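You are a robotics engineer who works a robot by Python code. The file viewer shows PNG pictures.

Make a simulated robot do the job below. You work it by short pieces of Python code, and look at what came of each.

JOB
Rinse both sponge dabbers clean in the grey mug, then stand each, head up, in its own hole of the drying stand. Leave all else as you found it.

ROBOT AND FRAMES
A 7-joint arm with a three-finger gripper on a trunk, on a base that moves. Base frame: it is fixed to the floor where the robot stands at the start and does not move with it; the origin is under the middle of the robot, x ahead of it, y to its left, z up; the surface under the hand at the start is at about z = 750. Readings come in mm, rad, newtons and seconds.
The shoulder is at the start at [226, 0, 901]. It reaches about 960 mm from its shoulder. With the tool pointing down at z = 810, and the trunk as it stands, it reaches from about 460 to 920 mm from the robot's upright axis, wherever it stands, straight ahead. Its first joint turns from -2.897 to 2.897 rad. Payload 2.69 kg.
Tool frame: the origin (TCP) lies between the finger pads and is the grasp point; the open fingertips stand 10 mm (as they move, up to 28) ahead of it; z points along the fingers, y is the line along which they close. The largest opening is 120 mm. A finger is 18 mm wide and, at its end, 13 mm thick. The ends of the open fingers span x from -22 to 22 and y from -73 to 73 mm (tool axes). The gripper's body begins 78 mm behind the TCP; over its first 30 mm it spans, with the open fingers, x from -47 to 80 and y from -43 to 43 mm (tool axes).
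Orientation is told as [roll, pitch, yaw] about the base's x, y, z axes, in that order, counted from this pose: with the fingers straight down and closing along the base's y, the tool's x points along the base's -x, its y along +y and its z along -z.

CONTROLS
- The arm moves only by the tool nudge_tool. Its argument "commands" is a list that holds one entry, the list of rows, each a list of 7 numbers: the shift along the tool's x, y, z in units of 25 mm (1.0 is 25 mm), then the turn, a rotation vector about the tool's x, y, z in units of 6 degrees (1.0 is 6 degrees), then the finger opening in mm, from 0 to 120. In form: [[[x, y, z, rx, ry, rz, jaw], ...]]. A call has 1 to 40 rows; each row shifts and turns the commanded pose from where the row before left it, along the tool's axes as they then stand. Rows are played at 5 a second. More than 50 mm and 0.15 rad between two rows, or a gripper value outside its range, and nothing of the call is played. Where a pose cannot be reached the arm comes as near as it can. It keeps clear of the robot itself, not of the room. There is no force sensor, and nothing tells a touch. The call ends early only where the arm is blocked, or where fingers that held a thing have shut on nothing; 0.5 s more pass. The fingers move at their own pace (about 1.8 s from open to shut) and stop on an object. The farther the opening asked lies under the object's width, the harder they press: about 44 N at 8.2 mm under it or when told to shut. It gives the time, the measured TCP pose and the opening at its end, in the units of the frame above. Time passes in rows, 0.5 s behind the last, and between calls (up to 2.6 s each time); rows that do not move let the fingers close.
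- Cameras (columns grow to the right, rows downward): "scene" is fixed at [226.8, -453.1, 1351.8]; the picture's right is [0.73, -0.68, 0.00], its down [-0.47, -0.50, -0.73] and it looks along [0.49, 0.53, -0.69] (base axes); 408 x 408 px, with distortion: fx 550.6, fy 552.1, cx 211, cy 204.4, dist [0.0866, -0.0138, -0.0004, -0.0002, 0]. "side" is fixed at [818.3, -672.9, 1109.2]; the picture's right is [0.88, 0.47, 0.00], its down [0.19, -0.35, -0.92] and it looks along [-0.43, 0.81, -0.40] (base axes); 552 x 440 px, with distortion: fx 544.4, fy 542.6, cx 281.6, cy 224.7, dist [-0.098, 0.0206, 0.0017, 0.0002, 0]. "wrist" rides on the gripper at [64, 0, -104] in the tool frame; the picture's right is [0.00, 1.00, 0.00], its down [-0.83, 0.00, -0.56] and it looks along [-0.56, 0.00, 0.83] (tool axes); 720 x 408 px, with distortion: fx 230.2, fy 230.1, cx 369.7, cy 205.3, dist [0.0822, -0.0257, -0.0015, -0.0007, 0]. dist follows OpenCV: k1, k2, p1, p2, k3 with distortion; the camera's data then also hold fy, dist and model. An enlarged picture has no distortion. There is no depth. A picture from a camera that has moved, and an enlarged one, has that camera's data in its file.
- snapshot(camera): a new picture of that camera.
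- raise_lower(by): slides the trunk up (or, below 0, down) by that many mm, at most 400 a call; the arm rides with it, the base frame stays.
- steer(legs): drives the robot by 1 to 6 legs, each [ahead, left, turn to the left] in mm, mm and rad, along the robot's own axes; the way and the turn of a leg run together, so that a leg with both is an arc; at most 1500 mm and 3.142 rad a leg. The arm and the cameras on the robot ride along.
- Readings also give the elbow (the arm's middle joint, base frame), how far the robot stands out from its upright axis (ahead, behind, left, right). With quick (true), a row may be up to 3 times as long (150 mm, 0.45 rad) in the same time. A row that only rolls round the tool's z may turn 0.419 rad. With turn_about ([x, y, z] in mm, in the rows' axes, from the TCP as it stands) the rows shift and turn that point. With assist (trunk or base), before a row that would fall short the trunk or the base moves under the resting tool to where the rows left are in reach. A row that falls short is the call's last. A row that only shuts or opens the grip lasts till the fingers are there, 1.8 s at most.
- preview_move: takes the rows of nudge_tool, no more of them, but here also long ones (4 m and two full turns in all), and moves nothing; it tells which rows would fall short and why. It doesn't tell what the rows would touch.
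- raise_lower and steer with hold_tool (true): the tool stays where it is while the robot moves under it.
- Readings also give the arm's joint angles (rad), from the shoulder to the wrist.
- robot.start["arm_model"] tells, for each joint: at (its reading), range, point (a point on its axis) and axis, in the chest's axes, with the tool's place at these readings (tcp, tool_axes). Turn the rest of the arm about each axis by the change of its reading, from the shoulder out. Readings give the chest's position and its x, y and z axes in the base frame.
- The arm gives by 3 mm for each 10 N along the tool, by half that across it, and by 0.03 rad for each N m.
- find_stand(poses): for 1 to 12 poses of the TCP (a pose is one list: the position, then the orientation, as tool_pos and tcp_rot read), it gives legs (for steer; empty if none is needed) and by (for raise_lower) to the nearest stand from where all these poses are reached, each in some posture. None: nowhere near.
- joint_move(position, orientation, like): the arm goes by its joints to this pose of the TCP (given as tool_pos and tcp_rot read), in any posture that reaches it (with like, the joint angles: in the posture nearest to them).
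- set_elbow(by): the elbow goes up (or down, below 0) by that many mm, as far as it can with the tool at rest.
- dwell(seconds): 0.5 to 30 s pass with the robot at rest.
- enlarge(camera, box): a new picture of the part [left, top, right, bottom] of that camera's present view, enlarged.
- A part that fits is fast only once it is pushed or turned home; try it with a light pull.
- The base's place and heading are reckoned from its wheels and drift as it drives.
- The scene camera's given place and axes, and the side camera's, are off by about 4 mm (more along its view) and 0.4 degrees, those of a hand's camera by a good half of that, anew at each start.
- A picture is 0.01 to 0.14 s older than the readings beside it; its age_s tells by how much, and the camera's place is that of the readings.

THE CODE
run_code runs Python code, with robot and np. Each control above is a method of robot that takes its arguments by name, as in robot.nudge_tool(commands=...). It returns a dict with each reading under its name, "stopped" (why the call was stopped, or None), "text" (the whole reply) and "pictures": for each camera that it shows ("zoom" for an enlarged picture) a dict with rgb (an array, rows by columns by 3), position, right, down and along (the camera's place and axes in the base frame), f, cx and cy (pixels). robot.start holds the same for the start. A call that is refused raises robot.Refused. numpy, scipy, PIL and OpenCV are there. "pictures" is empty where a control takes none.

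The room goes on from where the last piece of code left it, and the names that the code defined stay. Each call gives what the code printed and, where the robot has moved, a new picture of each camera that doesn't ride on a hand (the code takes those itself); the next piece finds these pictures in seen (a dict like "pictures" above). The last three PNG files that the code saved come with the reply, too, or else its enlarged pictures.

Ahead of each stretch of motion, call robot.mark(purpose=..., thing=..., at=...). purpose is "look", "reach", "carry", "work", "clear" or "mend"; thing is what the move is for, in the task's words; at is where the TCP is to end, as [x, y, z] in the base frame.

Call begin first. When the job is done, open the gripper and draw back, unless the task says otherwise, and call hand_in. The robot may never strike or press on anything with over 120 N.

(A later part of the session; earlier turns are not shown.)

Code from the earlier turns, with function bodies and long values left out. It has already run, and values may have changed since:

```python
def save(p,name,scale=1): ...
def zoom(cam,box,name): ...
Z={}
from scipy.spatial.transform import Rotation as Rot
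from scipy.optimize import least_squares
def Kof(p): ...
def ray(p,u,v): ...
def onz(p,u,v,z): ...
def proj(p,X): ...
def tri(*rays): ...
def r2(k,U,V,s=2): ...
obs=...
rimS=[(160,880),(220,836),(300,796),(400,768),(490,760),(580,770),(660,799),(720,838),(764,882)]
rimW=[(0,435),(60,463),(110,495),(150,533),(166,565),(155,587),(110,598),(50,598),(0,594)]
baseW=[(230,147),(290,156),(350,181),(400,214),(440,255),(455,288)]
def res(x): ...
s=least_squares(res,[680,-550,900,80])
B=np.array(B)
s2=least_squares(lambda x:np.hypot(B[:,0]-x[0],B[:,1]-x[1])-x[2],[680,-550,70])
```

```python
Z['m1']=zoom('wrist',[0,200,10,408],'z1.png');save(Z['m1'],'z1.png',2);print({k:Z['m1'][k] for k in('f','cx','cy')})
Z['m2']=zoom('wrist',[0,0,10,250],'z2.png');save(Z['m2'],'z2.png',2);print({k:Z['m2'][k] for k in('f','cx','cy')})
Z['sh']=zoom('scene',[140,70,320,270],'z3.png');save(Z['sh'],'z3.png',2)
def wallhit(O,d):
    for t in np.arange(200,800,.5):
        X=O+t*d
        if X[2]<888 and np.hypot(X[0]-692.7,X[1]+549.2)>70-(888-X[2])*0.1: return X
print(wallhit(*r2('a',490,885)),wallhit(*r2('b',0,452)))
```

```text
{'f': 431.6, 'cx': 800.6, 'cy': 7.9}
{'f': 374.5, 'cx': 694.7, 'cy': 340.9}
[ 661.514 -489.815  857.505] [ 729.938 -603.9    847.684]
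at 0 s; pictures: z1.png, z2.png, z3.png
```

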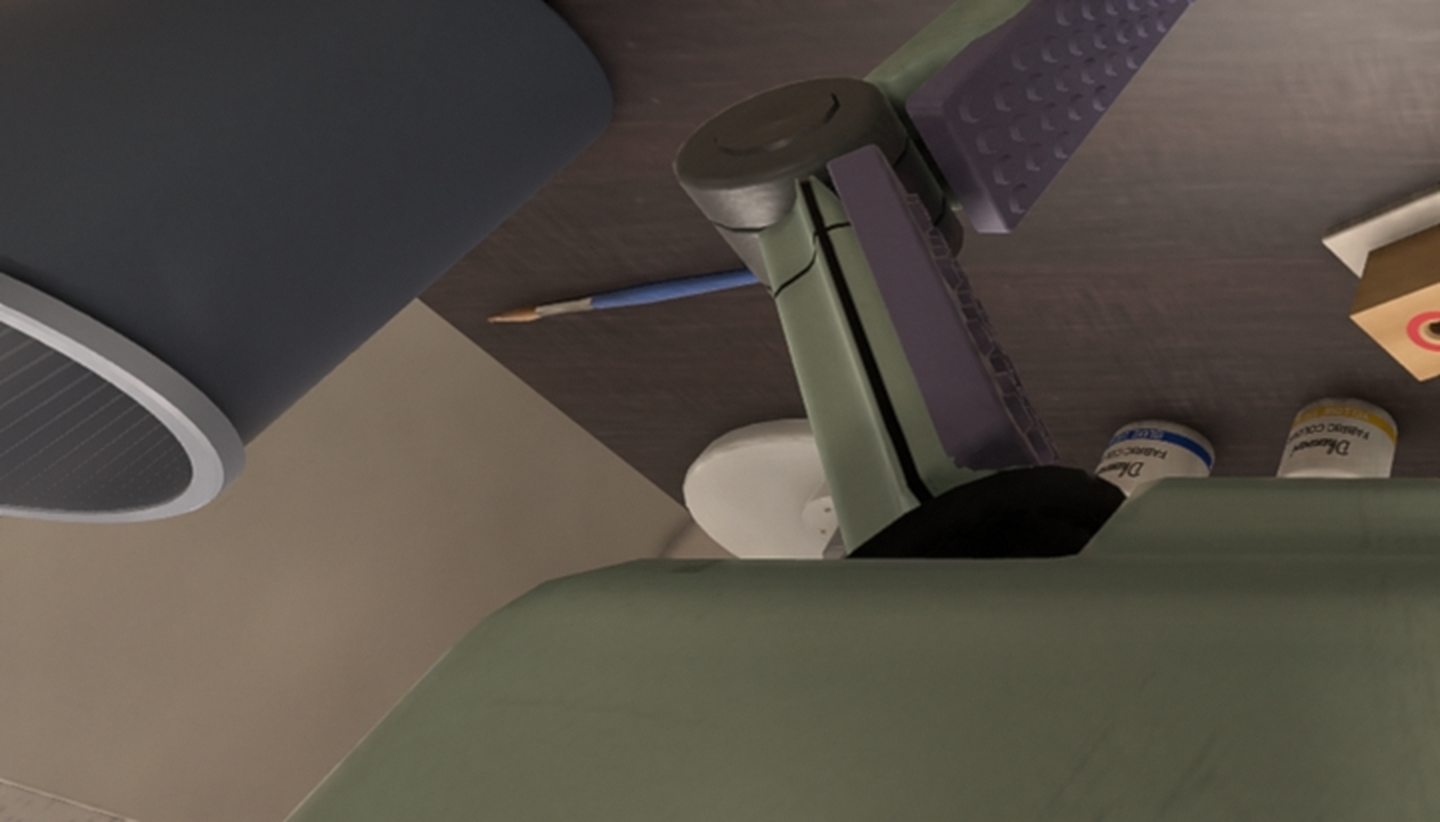

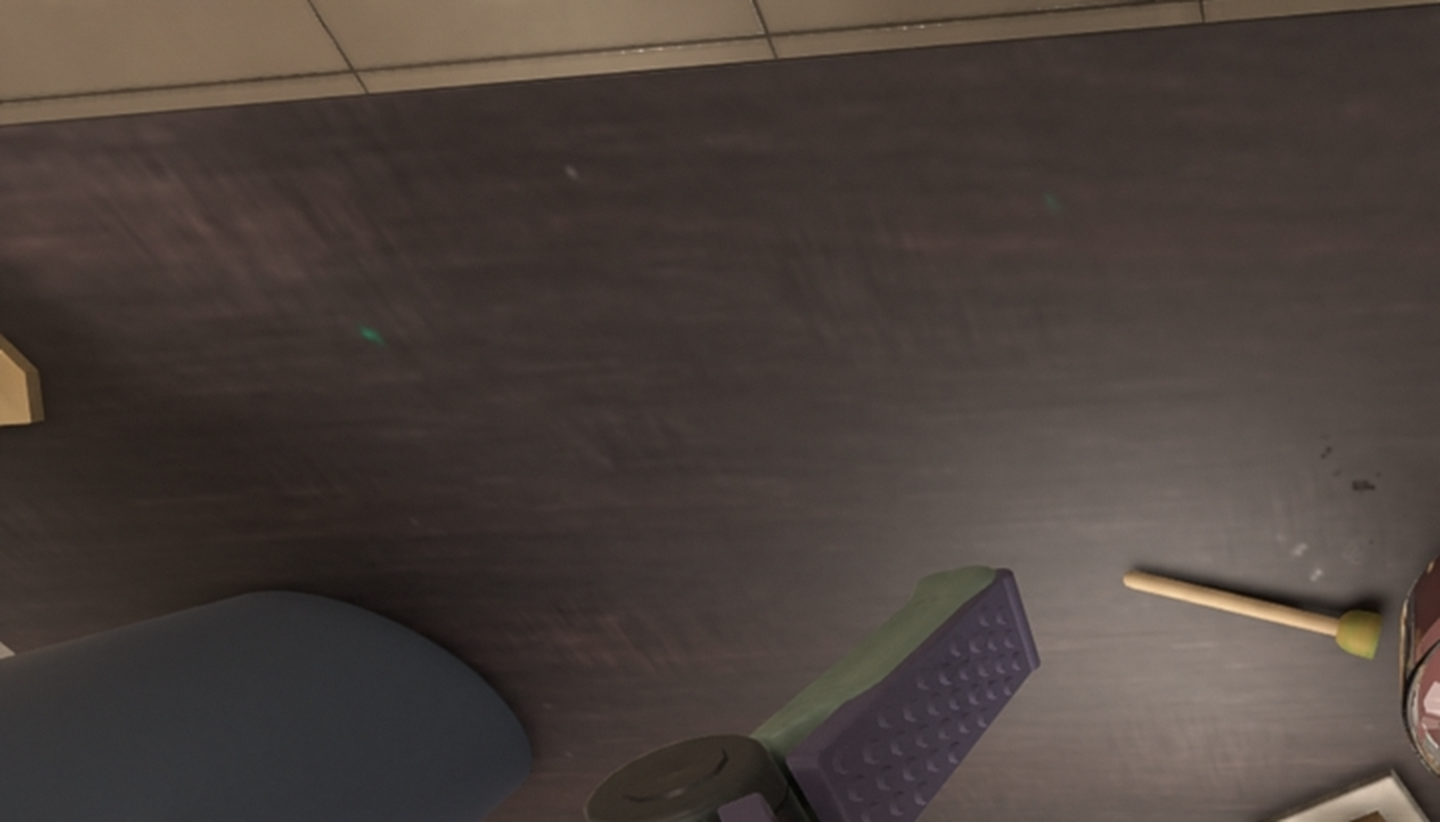

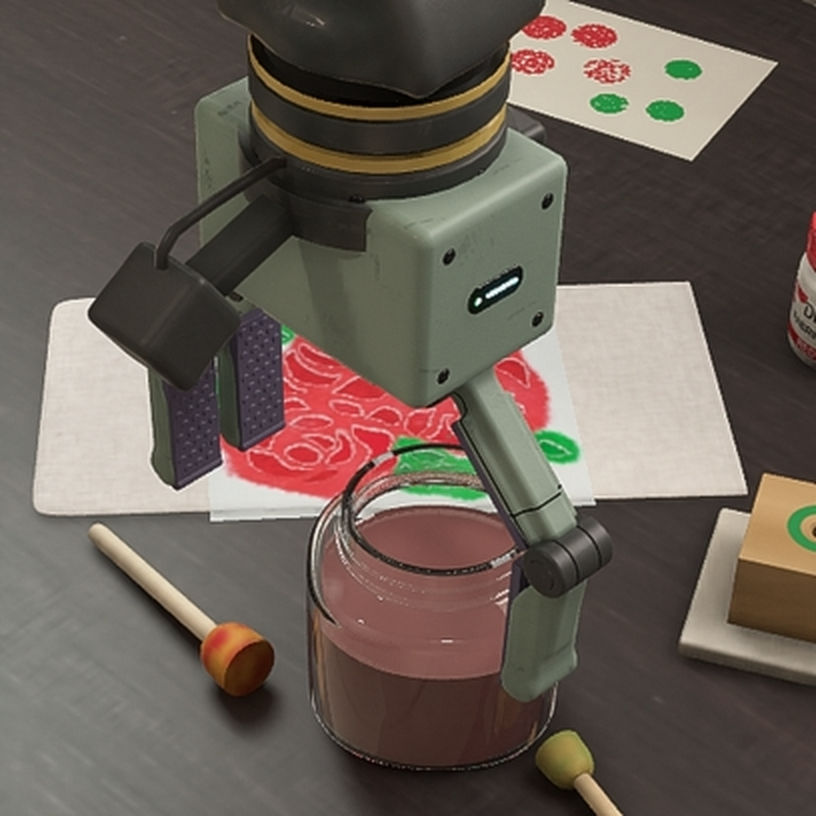

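```python
def onz2(k,U,V,z,s=2):
    O,d=r2(k,U,V,s);return O+d*(z-O[2])/d[2]
print('lamp',onz2('m1',820,515,760),'wood',onz2('m2',40,420,750),'table edge',onz2('m2',0,125,747),onz2('m2',1400,5,747))
R0=np.diag([-1.,1,-1])
def Rof(rpy): return Rot.from_euler('xyz',rpy).as_matrix()@R0
def rpyof(R): return Rot.from_matrix(R@R0.T).as_euler('xyz')
AM=robot.start['arm_model']
AQ=np.array(AM['at']);AP=np.array(AM['point']);AA=np.array(AM['axis']);AA/=np.linalg.norm(AA,axis=1)[:,None];AR=np.array(AM['range'])
def fk(q,chest=np.array([125.8,-0.2,901.3])):
    R=np.eye(3);t=np.zeros(3);pts=[]
    for i in range(7):
        pts.append(R@AP[i]+t+chest)
        Ri=Rot.from_rotvec(AA[i]*(q[i]-AQ[i])).as_matrix()
        t=R@(AP[i]-Ri@AP[i])+t;R=R@Ri
    return R@np.array(AM['tcp'])+t+chest,R@np.array(AM['tool_axes']).T,np.array(pts)
print(fk(AQ))
CMD={'p':np.array([563.6,-109.6,915.0]),'R':Rof([0,0,0]),'j':120.}
def mkrows(poses,p=None,R=None):
    p=CMD['p'] if p is None else p;R=CMD['R'] if R is None else R
    rows=[]
    for (p1,R1,j) in poses:
        d=R.T@(p1-p)/25;rv=Rot.from_matrix(R.T@R1).as_rotvec()/np.radians(6)
        rows.append([float(x) for x in (*d,*rv,j)]);p,R=p1,R1
    return rows
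def seg(p0,Ra,p1,Rb,j0,j1=None,n=None,v=28,w=0.10,ease=True):
    j1=j0 if j1 is None else j1
    p0=np.array(p0,float);p1=np.array(p1,float)
    rv=Rot.from_matrix(Rb@Ra.T).as_rotvec()
    if n is None: n=int(max(1,np.ceil(max(np.linalg.norm(p1-p0)/v,np.linalg.norm(rv)/w))))
    out=[]
    for i in range(1,n+1):
        s=i/n
        if ease: s=0.4*s+0.6*(3*s*s-2*s**3)
        out.append((p0+s*(p1-p0),Rot.from_rotvec(rv*s).as_matrix()@Ra,j0+(j1-j0)*i/n))
    return out
poses=seg(CMD['p'],CMD['R'],[620,-370,1005],Rof([0,0,0]),120,40)
r=robot.preview_move(commands=[mkrows(poses)]);print(r['text'],r.keys())
```

```text
lamp [1024.676 -564.05   760.   ] wood [ 571.878 -578.07   750.   ] table edge [ 489.281 -512.081  747.   ] [ 461.509 -107.699  747.   ]
(array([ 563.4, -109.7,  915. ]), array([[-1.,  0.,  0.],
       [ 0.,  1., -0.],
       [-0., -0., -1.]]), array([[ 225.8,   -0.2, 1001.3],
       [ 225.8,   -0.2,  901.3],
       [ 296.9,   73.8,  934.9],
       [ 481. ,  221.4, 1030.2],
       [ 527. ,  122.1, 1080.7],
       [ 563.3, -109.7, 1150.4],
       [ 563.3, -109.7, 1080.4]]))
every row is in reach dict_keys(['stopped', 'text', 'every row is in reach', 'pictures'])
at 0 s; pictures: scene, side
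```

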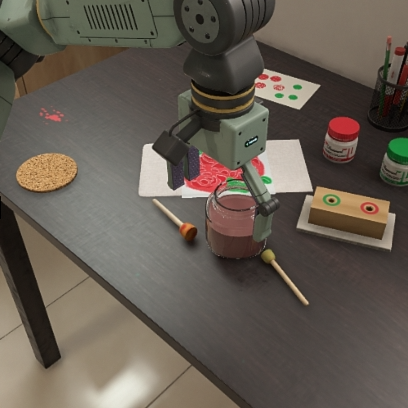

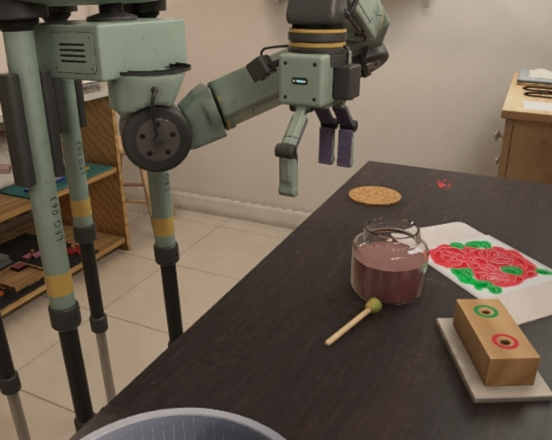

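```python
Z['w0a']=zoom('wrist',[380,10,620,146],'t.png');Z['w0b']=zoom('wrist',[380,210,620,346],'t.png');Z['w0c']=zoom('wrist',[200,10,440,146],'t.png')
Z['w0f']=zoom('wrist',[160,160,340,270],'t.png');Z['w0g']=zoom('wrist',[440,135,620,295],'t.png')
LOG=[]
def go(poses,**kw):
    out=None
    for i in range(0,len(poses),40):
        ch=poses[i:i+40]
        out=robot.nudge_tool(commands=[mkrows(ch)],**kw)
        CMD['p'],CMD['R'],CMD['j']=np.array(ch[-1][0]),ch[-1][1],ch[-1][2]
        LOG.append((dict(CMD),{k:v for k,v in out.items() if k!='pictures'}))
        if out['stopped']: print('STOPPED',out['stopped']);break
    print(out['text']);print('cmd',CMD['p'],rpyof(CMD['R']))
    return out
robot.mark(purpose='look',thing='grey mug',at=[620,-370,1005])
r=go(poses)
W1=robot.snapshot(camera='wrist')['pictures']['wrist'];save(W1,'wrist.png',2)
print({k:v for k,v in W1.items() if k!='rgb'})
import os;os.remove('t.png')
```

```text
t: 2.7
tool_pos: [621.0, -371.5, 1003.0]
tcp_rot: [0.0, 0.002, 0.0]
finger_gap: 39.4
joint angles: [0.058, 2.114, 1.358, 1.18, 1.115, 1.943, 1.758]
elbow: [525.8, -51.2, 1091.3]
joints allow a turn about the tool's z of: [1.222, -4.712]
trunk travel left (down, up): [-478.0, 135.0]
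robot x, y, heading: [0.4, 0.7, -0.005]
stands out: [667.0, 306.0, 306.0, 413.0]
chest position: [125.8, -0.1, 901.3]
chest axes: [[1.0, 0.0001, 0.0], [-0.0001, 1.0, -0.0001], [0.0, 0.0001, 1.0]]
cmd [ 620. -370. 1005.] [0. 0. 0.]
{'position': array([ 556.5, -371.1, 1106.9]), 'right': array([-0.006,  1.   , -0.002]), 'down': array([0.832, 0.006, 0.555]), 'along': array([ 0.555,  0.002, -0.832]), 'f': 230.2, 'cx': 369.7, 'cy': 205.3, 'fy': 230.1, 'dist': array([ 0.082, -0.026, -0.002, -0.001,  0.   ]), 'model': 'radial', 'age_s': 0.022}
at 3 s; pictures: scene, side, wrist.png
```

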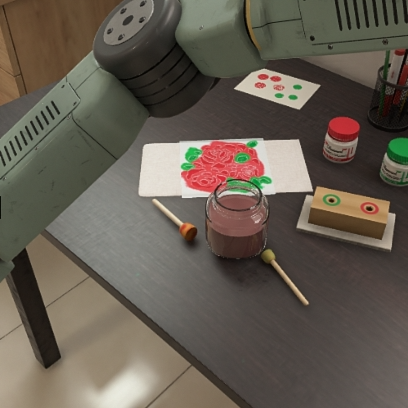

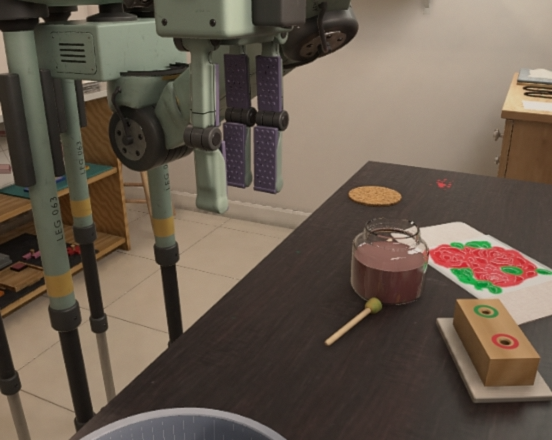

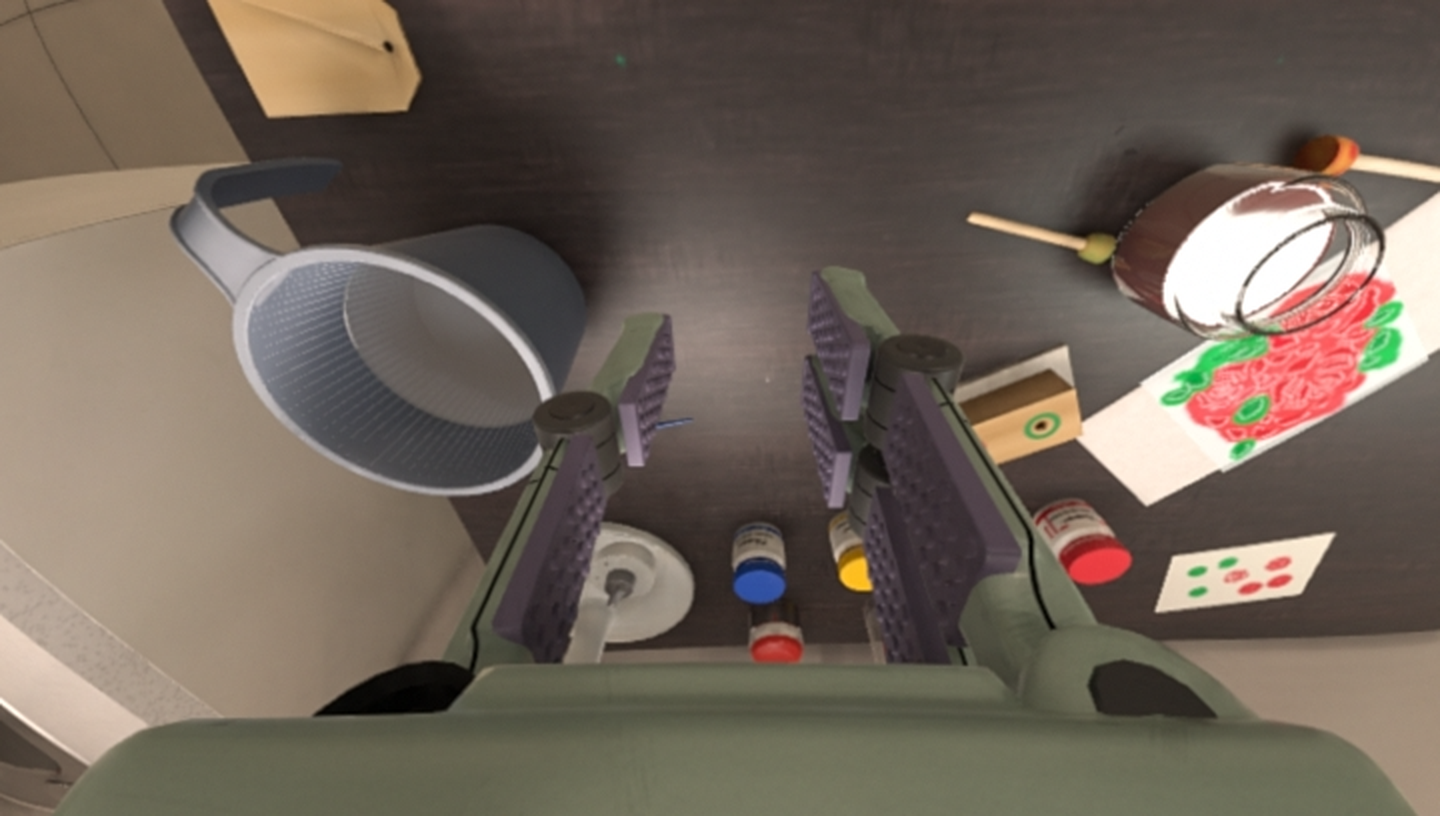

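```python
Z['w1m']=zoom('wrist',[60,105,330,255],'z1.png');save(Z['w1m'],'z1.png',2)
Z['d1h']=zoom('side',[130,0,350,225],'z2.png');save(Z['d1h'],'z2.png',2)
Z['w1t']=zoom('wrist',[470,55,720,240],'z3.png');save(Z['w1t'],'z3.png',2)
```

```text
at 3 s; pictures: z1.png, z2.png, z3.png
```

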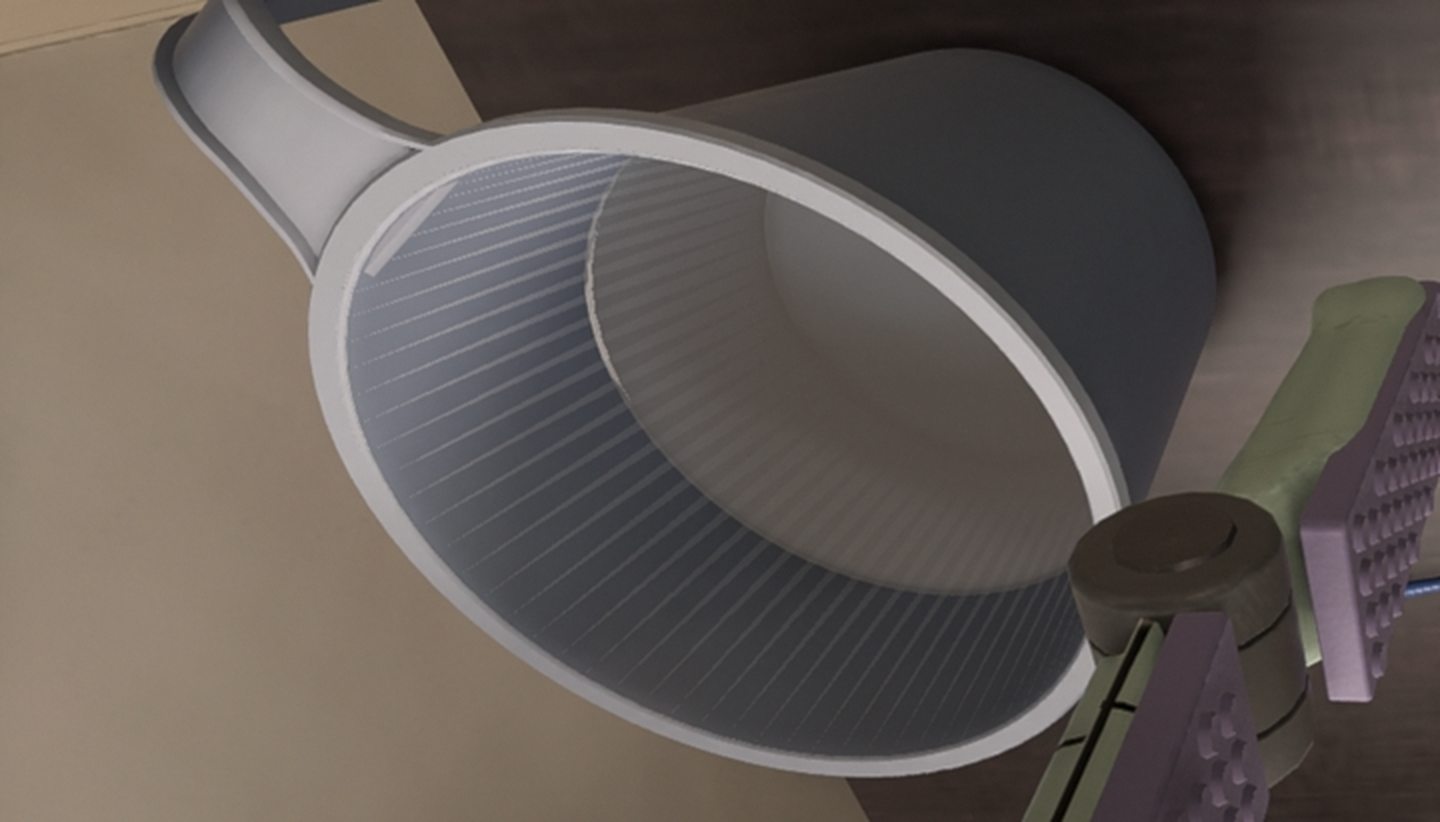

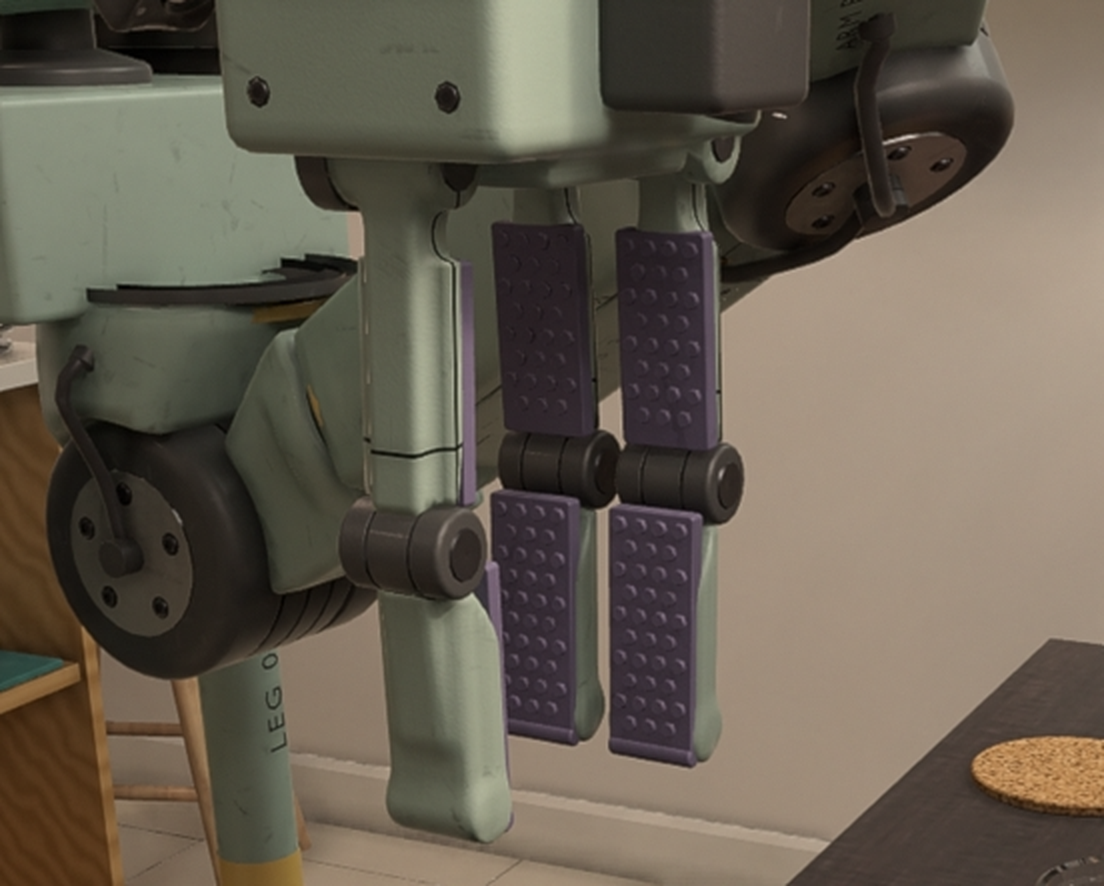

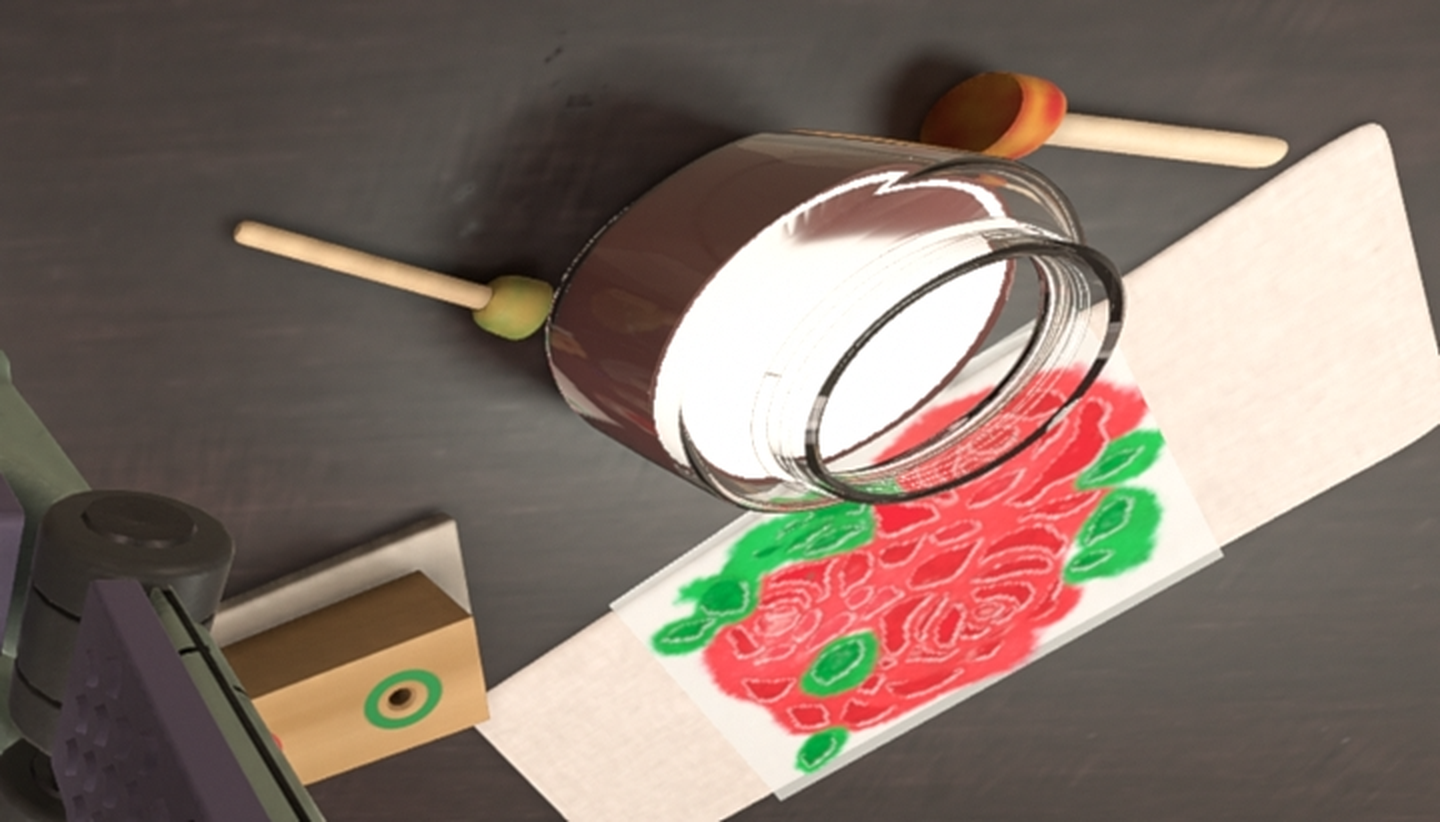

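```python
Z['s1c']=zoom('scene',[130,50,330,250],'z1.png');save(Z['s1c'],'z1.png',3)
Z['d1c']=zoom('side',[340,150,552,330],'z2.png');save(Z['d1c'],'z2.png',2)
Z['w1c']=zoom('wrist',[510,200,690,315],'z3.png');save(Z['w1c'],'z3.png',2)
```

```text
at 3 s; pictures: z1.png, z2.png, z3.png
```

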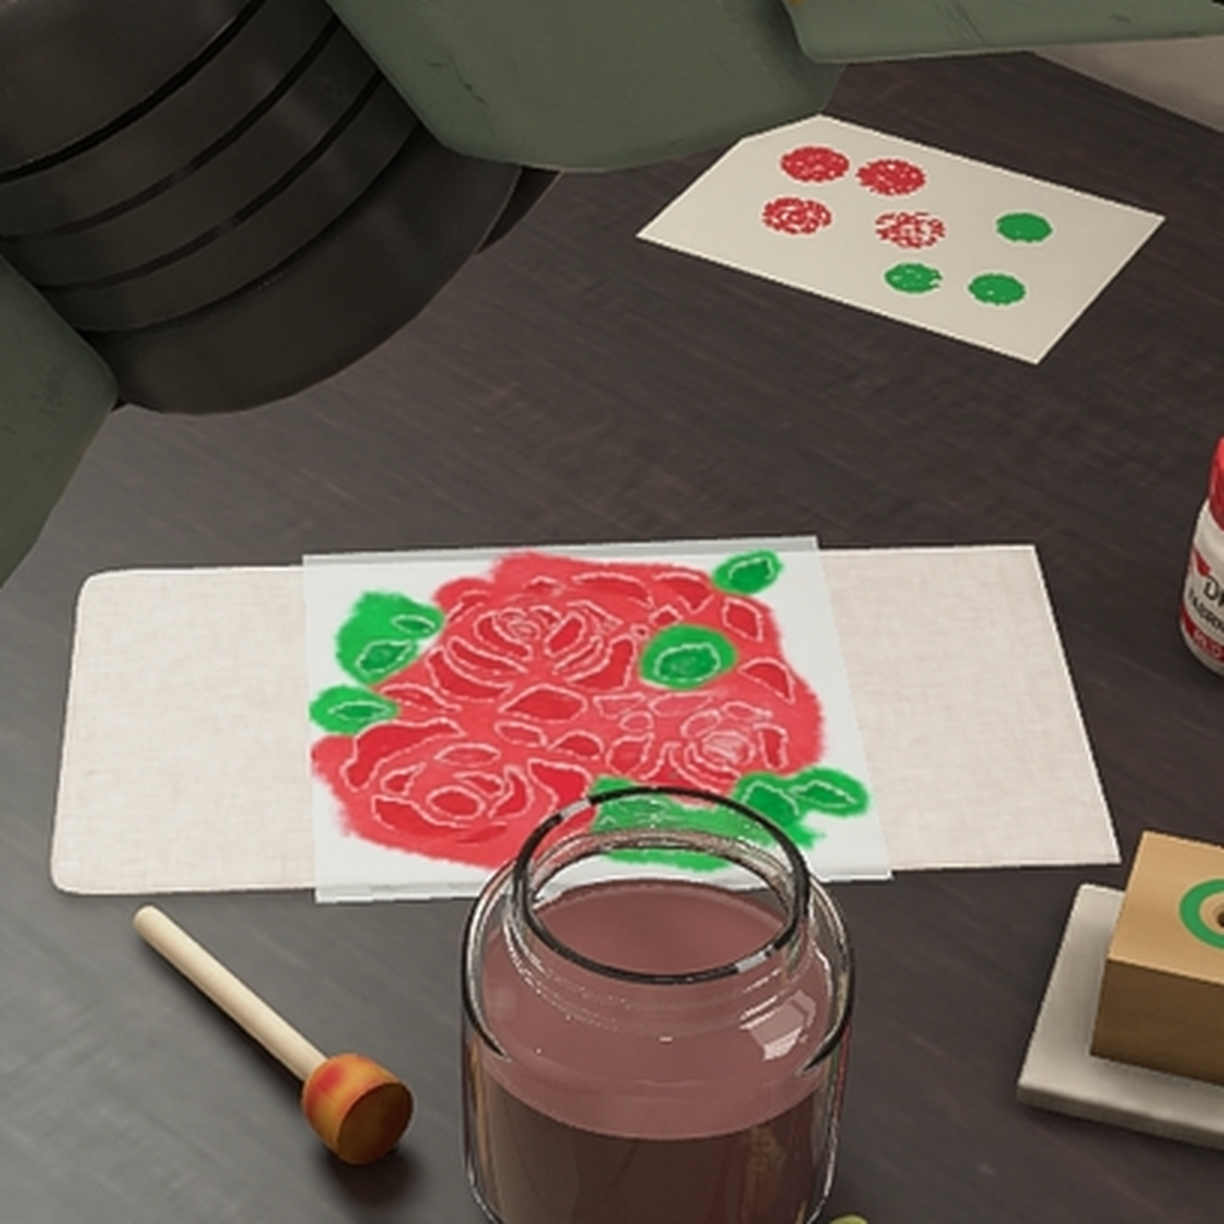

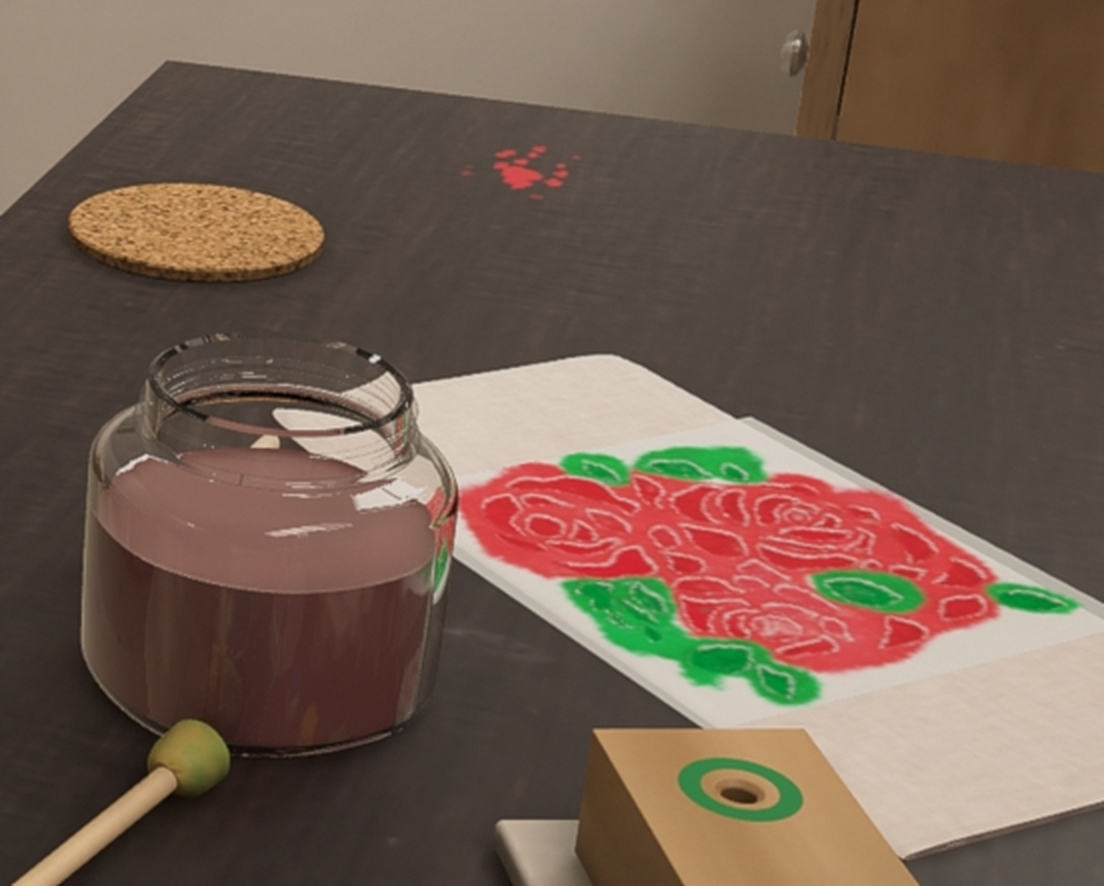

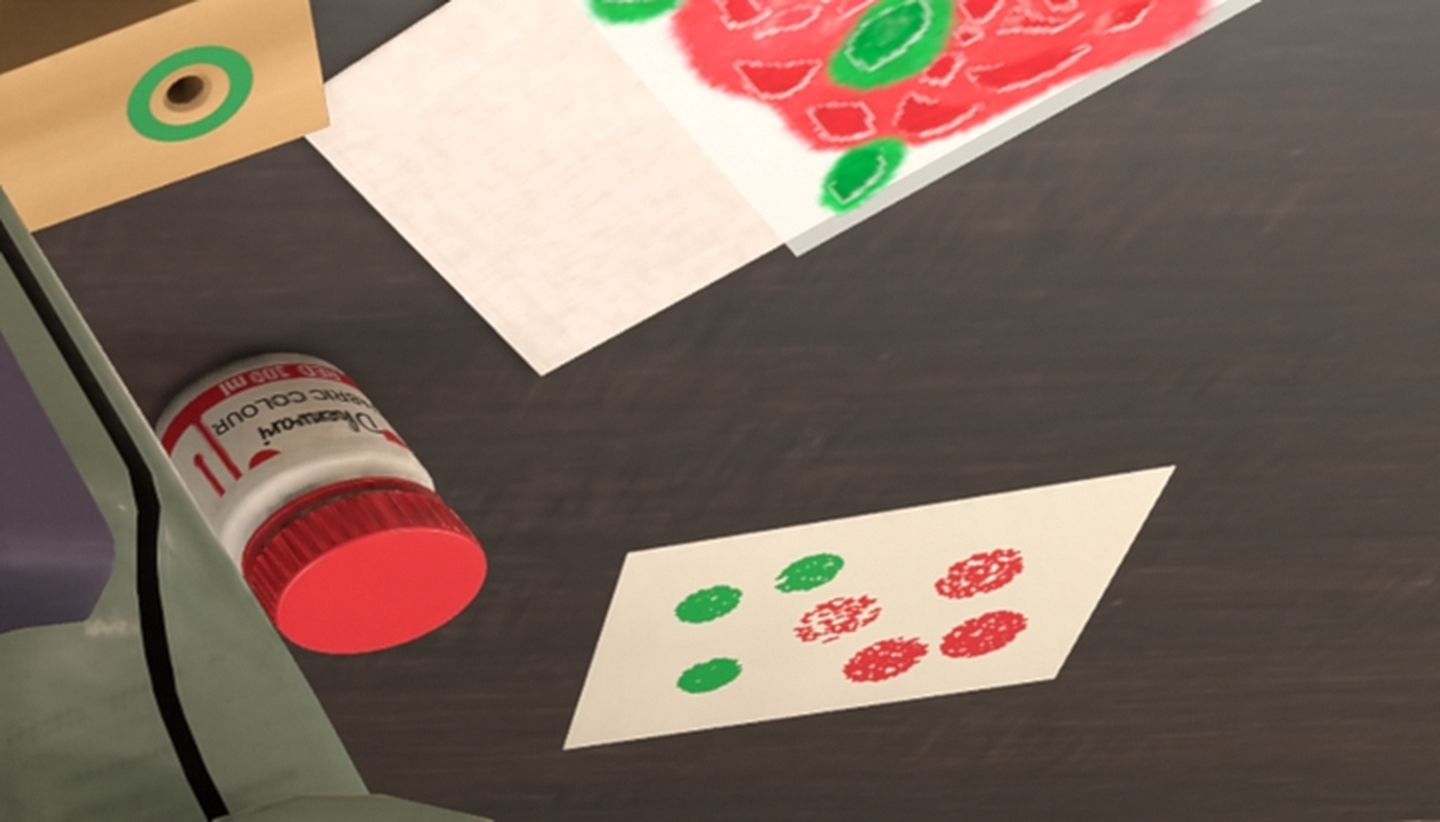

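```python
save(Z['w0b'],'z1.png',2);save(Z['w0g'],'z2.png',2)
Z['w1f']=zoom('wrist',[250,125,490,261],'z3.png');save(Z['w1f'],'z3.png',2)
```

```text
at 3 s; pictures: z1.png, z2.png, z3.png
```

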